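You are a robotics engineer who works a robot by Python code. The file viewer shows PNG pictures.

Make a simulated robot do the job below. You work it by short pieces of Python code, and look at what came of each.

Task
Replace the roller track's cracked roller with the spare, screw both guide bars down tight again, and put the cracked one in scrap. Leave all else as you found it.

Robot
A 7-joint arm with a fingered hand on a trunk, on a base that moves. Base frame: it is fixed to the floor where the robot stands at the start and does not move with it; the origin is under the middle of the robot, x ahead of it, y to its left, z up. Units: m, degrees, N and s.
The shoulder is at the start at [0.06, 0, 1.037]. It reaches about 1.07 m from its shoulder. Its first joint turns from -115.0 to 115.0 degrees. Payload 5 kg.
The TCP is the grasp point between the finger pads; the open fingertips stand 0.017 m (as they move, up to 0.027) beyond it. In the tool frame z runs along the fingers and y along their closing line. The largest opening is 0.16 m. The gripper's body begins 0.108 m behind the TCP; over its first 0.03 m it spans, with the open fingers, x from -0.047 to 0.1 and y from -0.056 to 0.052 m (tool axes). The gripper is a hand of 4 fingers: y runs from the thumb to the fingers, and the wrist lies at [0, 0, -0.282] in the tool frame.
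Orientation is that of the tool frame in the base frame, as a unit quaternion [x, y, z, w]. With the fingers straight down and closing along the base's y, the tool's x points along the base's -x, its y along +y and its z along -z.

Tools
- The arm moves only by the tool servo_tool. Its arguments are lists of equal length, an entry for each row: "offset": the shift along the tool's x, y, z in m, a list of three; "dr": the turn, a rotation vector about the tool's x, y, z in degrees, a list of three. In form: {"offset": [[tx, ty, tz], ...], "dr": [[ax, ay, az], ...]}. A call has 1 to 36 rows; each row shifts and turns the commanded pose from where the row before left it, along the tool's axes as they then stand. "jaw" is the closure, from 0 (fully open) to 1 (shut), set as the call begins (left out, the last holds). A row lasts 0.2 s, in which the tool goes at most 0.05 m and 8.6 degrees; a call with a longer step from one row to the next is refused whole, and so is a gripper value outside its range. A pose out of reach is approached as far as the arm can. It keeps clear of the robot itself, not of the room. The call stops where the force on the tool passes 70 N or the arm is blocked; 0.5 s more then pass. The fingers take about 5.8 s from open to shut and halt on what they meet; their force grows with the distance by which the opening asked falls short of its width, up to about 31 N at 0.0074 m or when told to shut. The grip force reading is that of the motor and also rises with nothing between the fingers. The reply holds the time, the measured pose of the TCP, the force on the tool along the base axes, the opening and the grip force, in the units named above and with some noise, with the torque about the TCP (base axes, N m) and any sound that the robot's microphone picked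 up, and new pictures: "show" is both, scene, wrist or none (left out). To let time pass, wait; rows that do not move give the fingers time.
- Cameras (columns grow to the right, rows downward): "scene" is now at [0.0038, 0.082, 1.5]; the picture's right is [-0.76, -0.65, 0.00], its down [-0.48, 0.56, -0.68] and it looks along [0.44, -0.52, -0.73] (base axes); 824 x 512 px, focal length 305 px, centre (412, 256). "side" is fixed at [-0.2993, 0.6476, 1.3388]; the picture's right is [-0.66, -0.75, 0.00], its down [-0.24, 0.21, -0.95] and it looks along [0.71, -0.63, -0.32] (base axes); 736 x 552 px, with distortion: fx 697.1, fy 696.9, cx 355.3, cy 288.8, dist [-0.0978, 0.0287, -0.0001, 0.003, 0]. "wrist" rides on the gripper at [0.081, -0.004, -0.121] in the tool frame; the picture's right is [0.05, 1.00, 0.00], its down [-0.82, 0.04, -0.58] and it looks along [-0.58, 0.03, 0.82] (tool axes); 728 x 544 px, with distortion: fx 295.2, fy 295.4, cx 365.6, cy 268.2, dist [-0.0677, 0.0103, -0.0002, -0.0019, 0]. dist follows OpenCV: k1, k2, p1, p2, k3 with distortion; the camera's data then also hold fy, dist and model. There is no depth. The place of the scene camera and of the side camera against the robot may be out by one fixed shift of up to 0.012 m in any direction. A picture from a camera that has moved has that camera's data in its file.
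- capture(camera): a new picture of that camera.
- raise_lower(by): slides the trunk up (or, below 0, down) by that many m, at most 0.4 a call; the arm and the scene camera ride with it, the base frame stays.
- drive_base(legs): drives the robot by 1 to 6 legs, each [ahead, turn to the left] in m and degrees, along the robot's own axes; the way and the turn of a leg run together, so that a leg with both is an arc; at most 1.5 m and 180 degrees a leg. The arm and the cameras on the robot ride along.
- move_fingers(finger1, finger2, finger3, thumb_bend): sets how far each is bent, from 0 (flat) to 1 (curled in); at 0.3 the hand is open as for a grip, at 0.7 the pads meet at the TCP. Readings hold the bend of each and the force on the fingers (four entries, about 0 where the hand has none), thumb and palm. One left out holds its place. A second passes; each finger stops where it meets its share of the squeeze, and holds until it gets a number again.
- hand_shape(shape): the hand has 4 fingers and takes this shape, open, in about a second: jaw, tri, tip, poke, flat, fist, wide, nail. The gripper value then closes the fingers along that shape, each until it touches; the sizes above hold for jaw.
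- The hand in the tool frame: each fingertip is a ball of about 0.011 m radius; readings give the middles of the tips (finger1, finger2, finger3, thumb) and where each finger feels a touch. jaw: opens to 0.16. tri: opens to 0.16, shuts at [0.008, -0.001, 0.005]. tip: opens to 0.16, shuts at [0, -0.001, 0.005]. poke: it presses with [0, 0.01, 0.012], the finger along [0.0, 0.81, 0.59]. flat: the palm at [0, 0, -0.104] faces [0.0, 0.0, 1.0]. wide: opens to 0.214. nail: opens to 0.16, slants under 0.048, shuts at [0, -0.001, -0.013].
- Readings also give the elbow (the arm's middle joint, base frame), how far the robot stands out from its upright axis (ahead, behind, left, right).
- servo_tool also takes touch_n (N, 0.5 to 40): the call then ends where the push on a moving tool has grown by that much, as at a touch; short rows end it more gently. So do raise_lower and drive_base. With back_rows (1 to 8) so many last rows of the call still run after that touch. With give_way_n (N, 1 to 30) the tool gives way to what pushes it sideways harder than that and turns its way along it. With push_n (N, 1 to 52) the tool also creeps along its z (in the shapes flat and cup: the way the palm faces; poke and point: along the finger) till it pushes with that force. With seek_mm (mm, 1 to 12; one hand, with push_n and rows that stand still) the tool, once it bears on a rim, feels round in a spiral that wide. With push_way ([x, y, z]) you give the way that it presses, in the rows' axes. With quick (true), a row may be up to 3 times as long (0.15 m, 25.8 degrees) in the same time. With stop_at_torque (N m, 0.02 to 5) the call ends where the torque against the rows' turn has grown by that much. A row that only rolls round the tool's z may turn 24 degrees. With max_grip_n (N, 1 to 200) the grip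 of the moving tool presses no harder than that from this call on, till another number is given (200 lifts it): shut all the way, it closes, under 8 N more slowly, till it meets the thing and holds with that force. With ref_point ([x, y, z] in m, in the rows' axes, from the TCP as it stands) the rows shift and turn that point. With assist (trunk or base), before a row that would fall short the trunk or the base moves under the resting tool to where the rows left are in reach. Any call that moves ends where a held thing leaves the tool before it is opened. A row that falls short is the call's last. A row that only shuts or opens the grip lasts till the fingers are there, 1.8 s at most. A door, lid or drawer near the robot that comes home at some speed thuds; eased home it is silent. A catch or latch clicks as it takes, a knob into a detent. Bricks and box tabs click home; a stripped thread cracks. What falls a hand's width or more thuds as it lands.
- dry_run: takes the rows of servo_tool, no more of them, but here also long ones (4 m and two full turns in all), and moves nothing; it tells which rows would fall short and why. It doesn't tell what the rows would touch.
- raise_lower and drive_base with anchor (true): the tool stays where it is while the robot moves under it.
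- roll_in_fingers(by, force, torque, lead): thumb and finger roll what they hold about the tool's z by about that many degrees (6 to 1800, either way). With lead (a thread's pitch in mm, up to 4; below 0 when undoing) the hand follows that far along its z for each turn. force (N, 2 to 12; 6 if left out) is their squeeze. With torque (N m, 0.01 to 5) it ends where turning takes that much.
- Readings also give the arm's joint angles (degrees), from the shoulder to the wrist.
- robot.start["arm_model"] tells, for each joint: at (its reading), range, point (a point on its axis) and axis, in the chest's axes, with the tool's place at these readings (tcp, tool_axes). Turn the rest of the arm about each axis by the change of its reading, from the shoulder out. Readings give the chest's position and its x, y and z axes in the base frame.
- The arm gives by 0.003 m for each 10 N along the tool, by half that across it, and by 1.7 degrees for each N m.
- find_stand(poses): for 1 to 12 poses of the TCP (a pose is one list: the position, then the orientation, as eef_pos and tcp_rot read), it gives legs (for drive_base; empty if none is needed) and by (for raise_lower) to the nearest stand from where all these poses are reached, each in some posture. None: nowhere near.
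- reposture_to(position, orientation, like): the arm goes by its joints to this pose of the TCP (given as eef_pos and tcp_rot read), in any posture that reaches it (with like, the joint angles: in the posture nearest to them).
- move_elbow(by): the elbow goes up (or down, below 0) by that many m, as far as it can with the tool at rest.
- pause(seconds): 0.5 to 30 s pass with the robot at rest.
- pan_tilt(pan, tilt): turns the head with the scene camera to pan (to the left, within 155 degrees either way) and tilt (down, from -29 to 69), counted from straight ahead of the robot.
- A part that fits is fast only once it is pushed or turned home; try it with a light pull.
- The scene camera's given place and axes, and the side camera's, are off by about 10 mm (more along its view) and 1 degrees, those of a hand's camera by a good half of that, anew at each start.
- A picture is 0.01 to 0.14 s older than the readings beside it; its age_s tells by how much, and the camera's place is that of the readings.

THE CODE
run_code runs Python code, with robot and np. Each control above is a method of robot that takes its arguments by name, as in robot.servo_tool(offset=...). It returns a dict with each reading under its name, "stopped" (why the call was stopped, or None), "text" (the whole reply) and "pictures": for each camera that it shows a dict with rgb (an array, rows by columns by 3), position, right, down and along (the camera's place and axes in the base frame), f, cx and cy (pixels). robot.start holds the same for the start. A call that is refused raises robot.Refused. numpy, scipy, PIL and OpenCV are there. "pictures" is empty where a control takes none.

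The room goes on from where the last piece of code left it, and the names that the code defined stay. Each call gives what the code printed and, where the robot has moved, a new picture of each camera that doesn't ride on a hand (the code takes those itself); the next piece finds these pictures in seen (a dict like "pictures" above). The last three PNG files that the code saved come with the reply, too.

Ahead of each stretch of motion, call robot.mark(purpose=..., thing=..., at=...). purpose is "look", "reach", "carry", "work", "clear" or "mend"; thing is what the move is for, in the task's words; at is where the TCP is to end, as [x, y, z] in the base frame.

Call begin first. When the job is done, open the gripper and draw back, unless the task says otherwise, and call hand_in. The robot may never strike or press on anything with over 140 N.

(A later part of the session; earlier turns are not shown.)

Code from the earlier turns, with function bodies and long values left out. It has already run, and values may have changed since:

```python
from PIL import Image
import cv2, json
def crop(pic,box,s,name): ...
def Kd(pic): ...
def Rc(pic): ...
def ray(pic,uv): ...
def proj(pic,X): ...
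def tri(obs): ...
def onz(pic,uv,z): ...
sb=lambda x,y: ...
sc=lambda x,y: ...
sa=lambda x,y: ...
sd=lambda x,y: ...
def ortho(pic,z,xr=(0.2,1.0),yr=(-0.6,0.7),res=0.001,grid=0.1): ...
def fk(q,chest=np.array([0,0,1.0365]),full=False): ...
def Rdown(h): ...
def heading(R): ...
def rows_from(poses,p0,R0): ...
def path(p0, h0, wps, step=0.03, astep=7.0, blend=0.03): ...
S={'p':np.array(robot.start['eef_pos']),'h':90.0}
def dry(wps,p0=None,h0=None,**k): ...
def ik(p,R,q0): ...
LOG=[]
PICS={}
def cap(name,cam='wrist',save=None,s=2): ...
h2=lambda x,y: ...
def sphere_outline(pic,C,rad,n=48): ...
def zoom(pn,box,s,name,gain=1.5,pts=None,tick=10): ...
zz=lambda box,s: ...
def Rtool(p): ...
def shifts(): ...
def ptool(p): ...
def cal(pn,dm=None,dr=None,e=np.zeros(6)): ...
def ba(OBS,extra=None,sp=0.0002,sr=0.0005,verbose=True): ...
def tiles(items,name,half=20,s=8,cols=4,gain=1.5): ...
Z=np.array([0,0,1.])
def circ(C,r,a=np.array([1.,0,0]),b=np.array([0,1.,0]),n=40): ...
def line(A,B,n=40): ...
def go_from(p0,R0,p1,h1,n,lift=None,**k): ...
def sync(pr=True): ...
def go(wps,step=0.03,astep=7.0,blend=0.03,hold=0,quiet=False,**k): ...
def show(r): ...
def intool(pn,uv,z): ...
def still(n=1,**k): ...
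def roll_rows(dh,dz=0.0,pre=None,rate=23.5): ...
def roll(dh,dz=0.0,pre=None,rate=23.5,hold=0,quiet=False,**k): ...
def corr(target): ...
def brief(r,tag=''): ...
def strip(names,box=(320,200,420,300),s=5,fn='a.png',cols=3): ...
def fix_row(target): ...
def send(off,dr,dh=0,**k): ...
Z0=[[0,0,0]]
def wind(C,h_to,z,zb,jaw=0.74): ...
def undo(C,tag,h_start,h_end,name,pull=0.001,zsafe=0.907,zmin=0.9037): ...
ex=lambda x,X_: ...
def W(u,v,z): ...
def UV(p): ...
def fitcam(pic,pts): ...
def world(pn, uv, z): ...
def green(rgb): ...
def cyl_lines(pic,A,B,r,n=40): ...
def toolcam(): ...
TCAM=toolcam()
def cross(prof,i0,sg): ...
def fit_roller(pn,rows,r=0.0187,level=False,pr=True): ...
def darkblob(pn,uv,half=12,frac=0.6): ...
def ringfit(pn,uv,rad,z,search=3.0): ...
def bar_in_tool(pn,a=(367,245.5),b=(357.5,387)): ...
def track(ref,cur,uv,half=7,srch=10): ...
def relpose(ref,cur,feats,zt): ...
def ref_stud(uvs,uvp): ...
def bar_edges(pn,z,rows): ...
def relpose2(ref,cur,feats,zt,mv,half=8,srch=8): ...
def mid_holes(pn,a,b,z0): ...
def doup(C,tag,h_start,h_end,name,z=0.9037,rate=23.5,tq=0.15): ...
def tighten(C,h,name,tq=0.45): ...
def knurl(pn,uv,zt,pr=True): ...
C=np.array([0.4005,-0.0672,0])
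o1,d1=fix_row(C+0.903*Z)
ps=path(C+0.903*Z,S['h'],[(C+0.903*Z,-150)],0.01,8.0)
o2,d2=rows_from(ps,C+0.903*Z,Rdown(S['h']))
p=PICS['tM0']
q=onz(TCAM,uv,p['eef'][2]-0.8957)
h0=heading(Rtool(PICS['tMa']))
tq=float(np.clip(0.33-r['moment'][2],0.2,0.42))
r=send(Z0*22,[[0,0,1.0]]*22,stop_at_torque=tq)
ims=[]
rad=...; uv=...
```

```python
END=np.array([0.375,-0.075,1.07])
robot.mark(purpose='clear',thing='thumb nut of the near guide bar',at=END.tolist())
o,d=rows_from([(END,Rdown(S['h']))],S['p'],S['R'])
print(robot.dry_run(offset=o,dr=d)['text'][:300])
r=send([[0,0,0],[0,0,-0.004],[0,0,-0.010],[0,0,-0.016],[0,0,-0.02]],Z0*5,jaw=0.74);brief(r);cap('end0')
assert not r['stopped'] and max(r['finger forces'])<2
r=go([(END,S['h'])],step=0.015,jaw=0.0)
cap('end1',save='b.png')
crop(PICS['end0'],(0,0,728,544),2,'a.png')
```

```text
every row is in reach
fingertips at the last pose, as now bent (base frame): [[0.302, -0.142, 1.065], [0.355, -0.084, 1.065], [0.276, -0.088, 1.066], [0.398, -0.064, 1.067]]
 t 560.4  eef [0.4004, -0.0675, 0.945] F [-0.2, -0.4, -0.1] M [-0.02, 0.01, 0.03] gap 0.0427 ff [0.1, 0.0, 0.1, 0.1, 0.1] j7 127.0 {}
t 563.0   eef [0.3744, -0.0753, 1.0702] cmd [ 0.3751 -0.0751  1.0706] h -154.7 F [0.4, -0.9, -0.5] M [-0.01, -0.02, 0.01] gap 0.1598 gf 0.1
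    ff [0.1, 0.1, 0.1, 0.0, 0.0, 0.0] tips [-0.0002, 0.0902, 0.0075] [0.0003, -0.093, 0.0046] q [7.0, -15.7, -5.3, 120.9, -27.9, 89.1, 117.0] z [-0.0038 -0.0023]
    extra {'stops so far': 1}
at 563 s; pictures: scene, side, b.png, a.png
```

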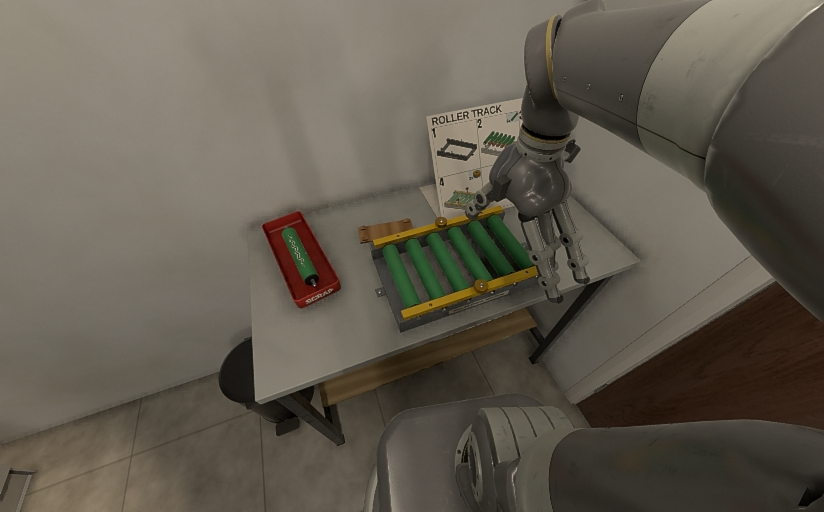

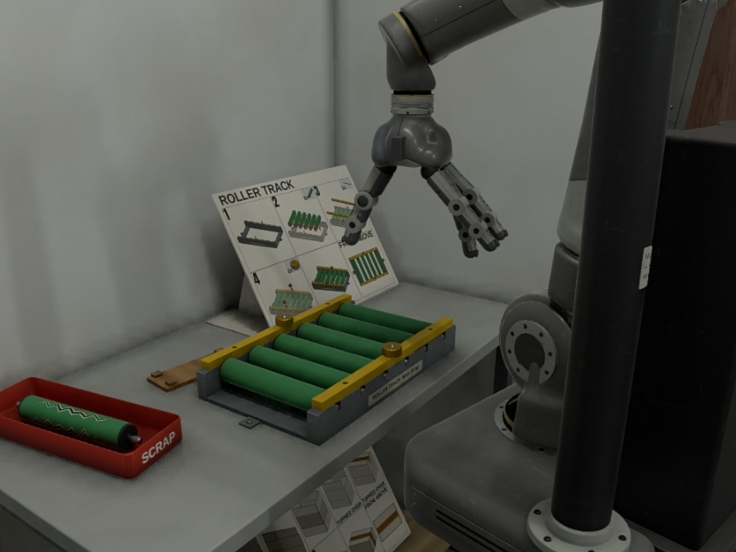

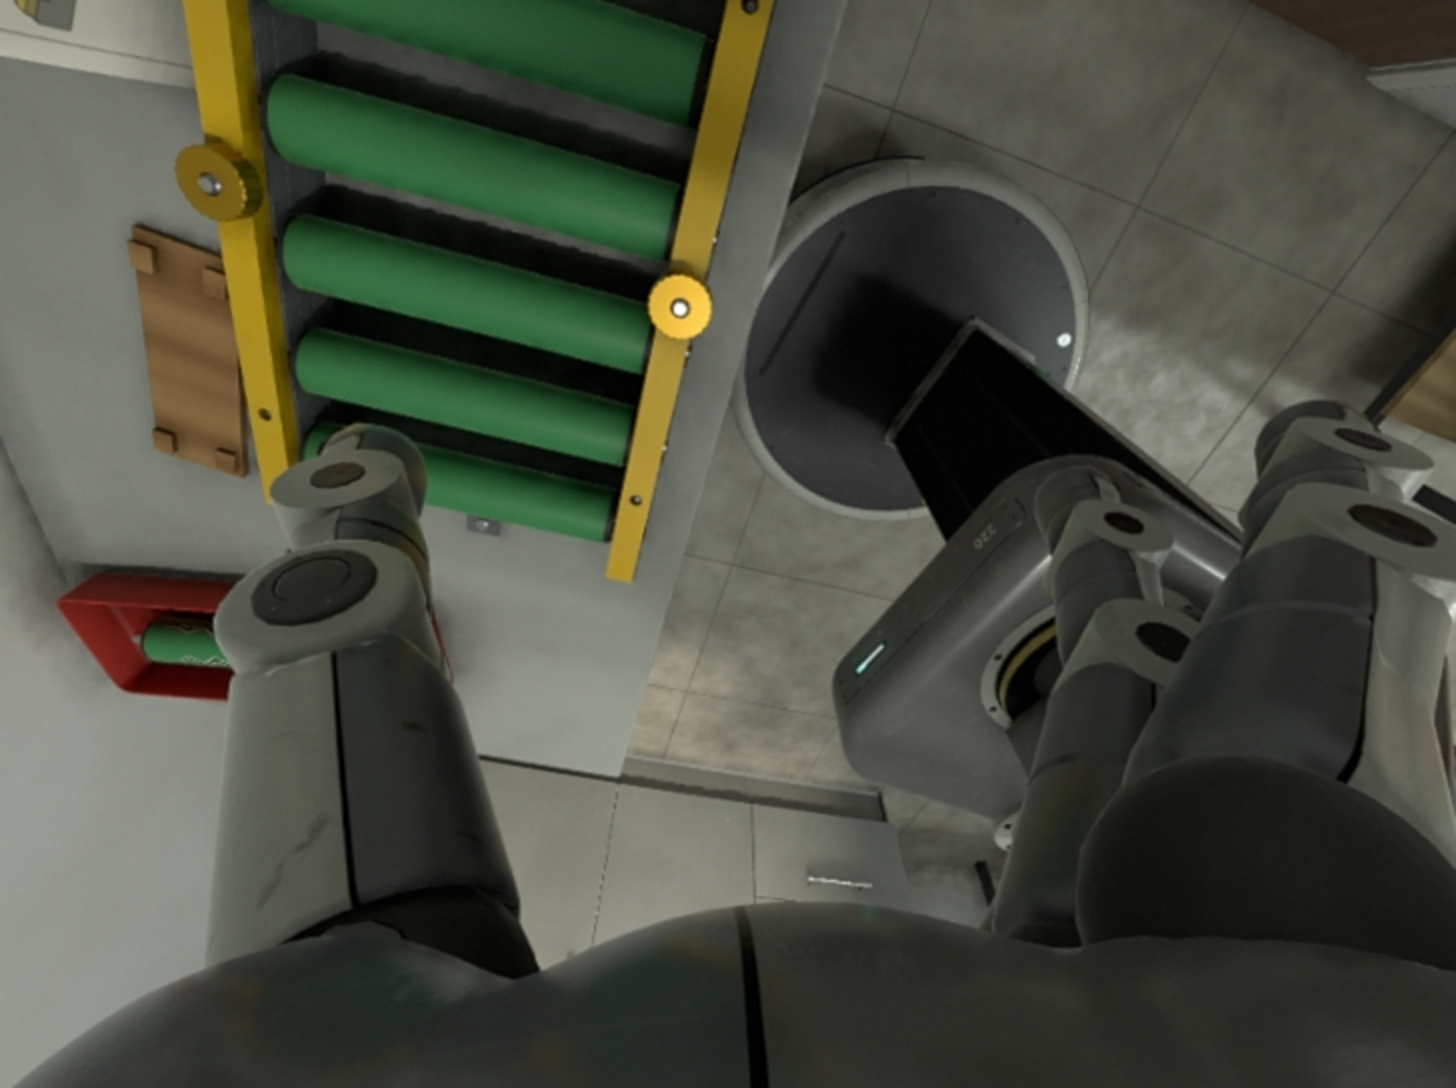

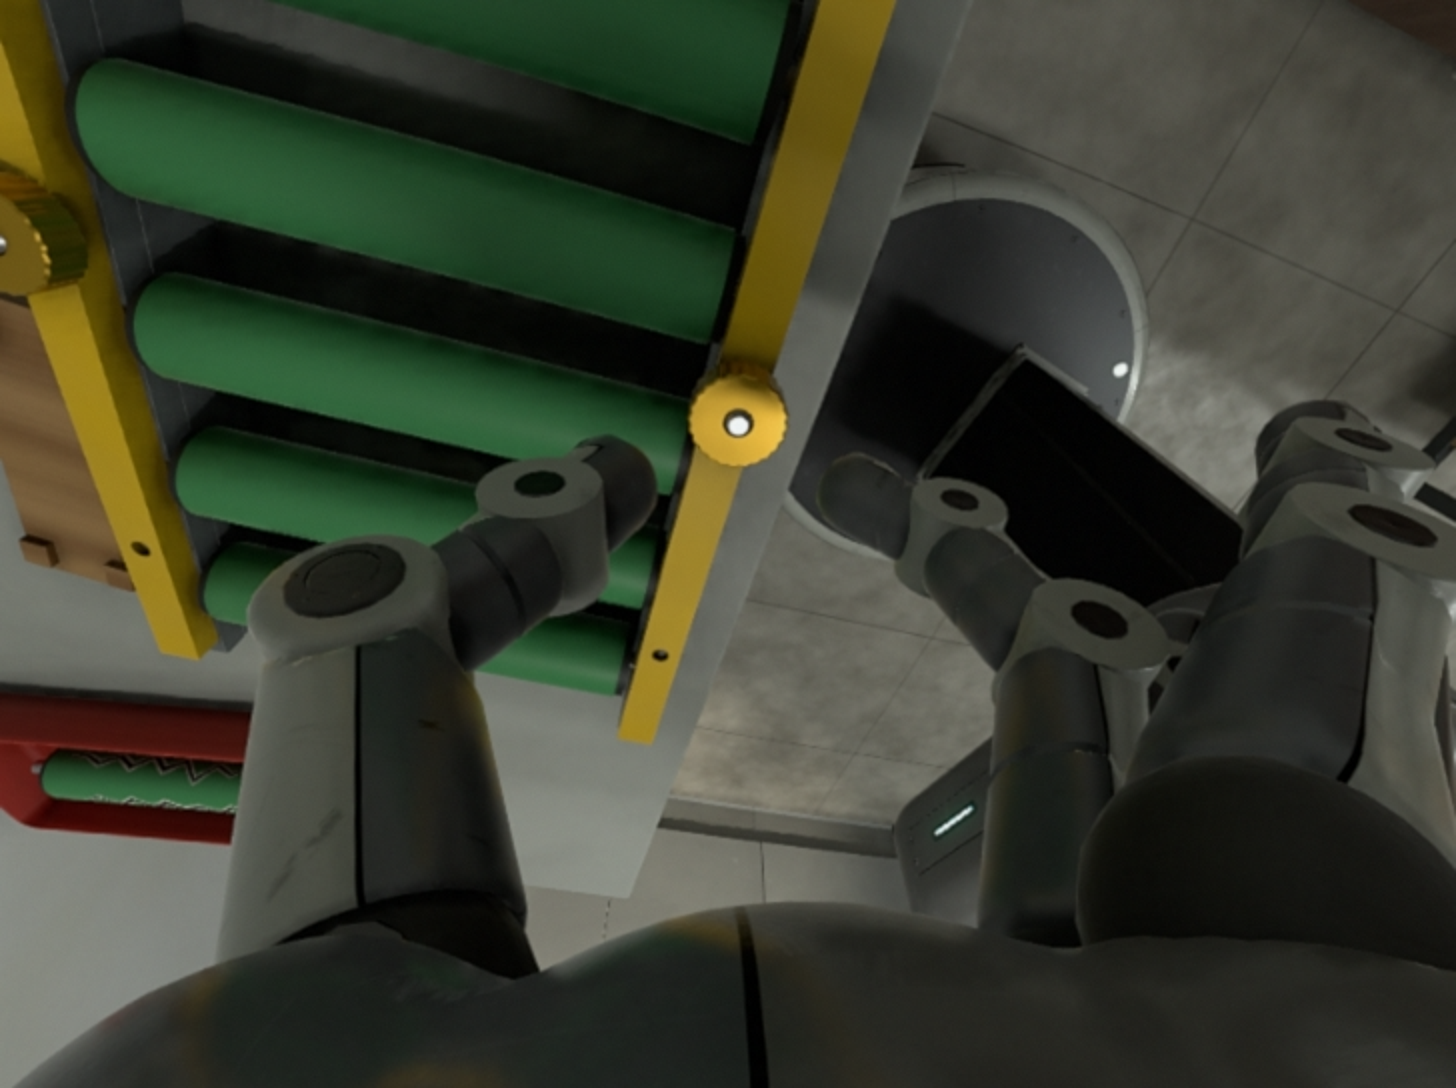

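```python
a0=robot.start['pictures']['side']['rgb'];a1=seen['side']['rgb']
def cz(a,b=(0,270,480,490),s=3): return cv2.resize(np.clip(a[b[1]:b[3],b[0]:b[2]]*1.5,0,255).astype('u1'),None,fx=s,fy=s,interpolation=cv2.INTER_CUBIC)
Image.fromarray(np.vstack([cz(a0),cz(a1)])).save('a.png')
Image.fromarray(np.vstack([cz(a0,(255,295,435,385),8),cz(a1,(255,295,435,385),8)])).save('b.png')
Image.fromarray(np.hstack([a0,a1])).save('c.png')
```

```text
at 563 s; pictures: a.png, b.png, c.png
```

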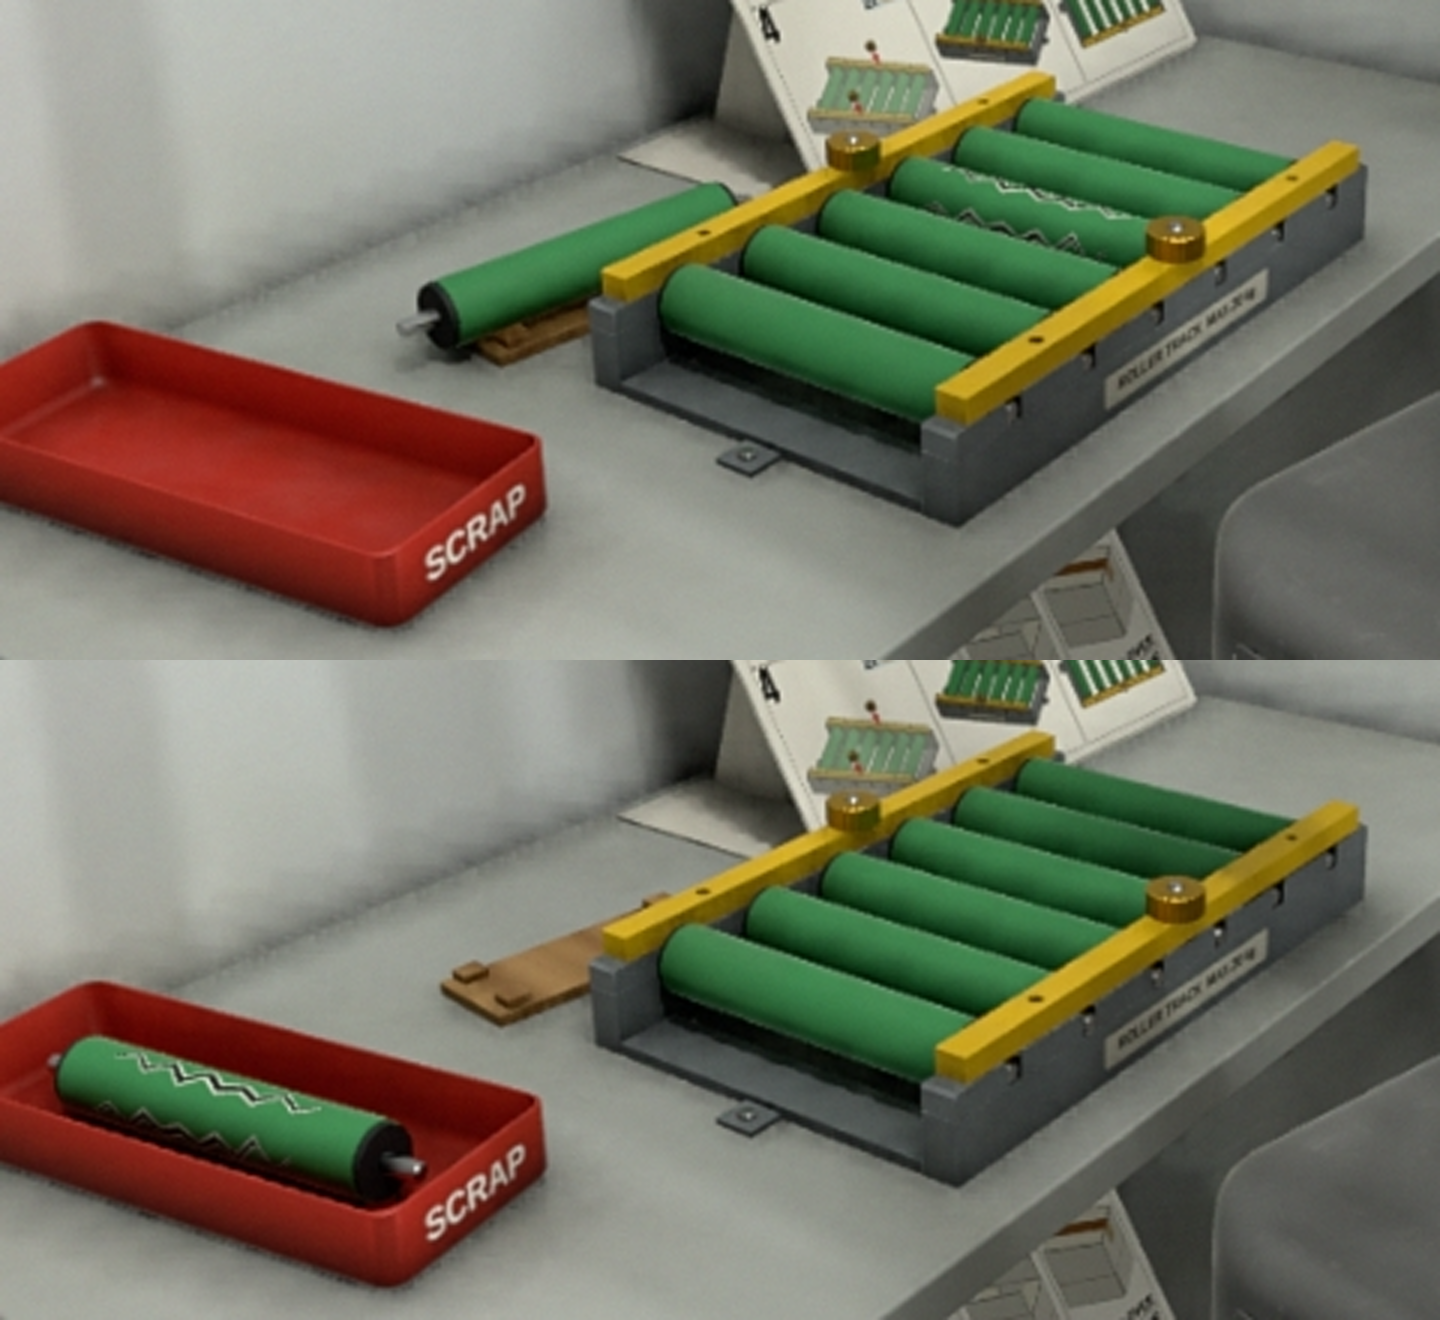

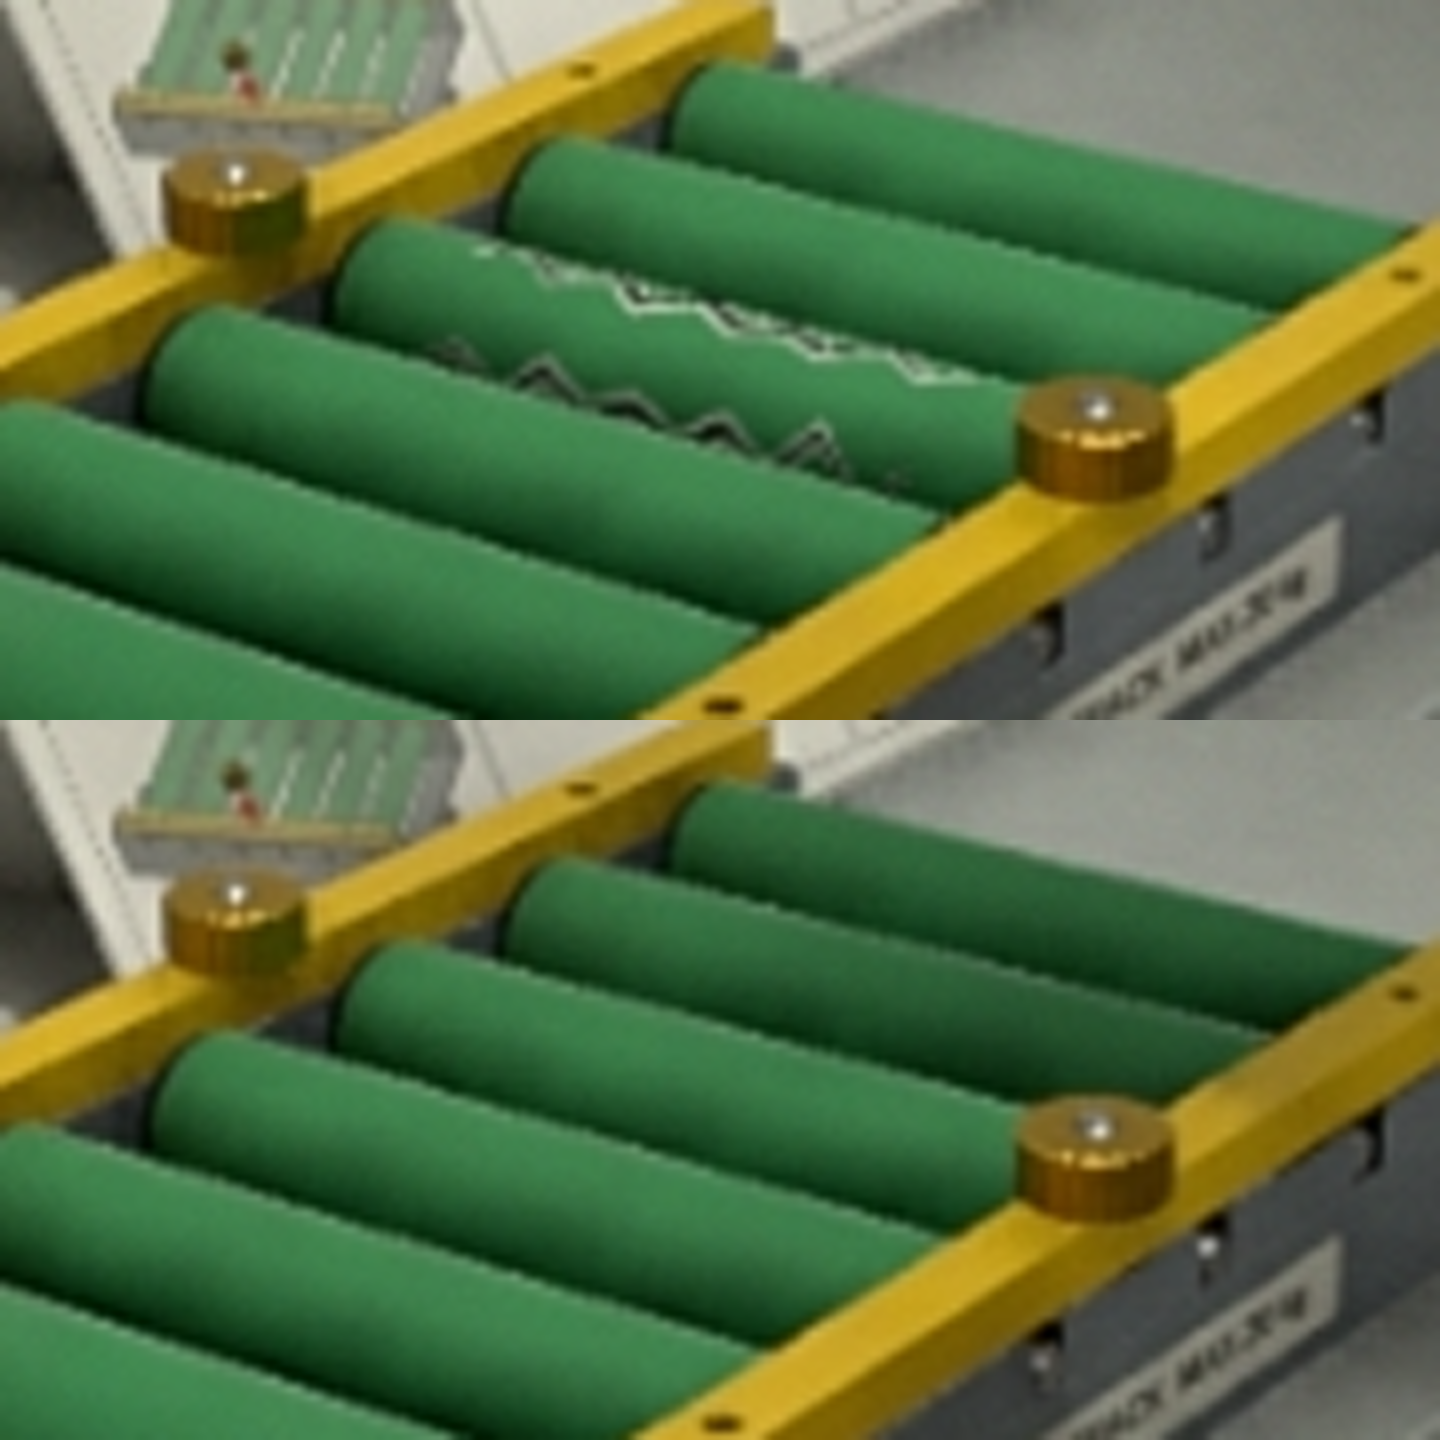

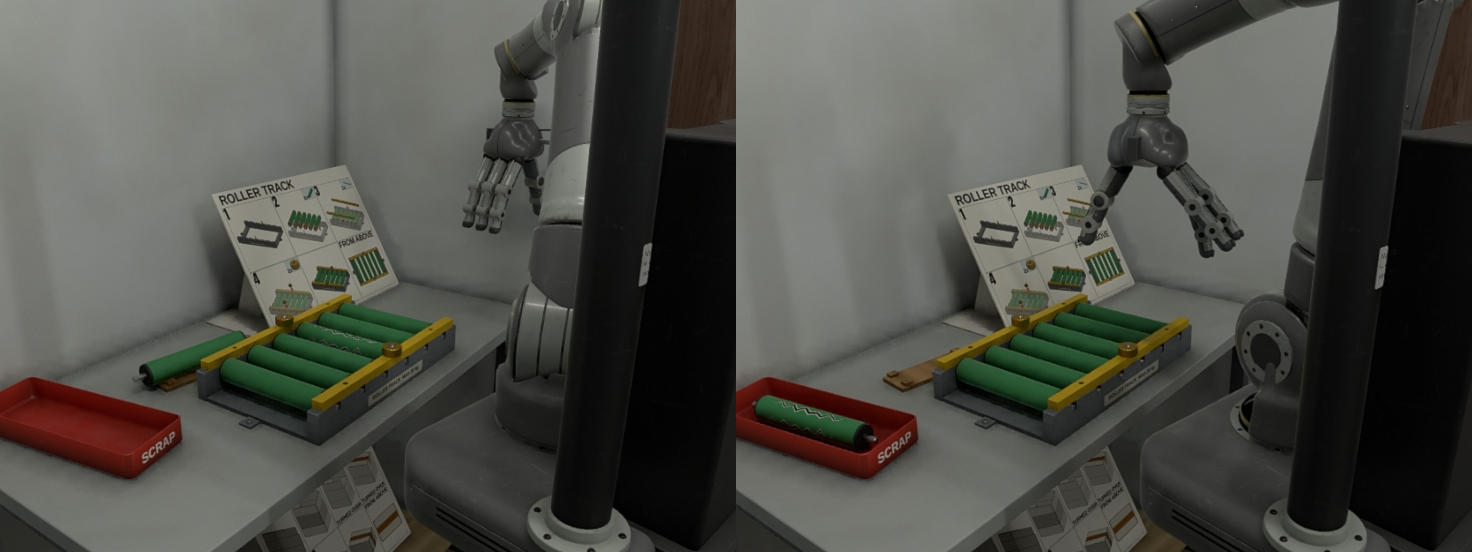

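Request:
hand_in()

```text
Handed in.
```

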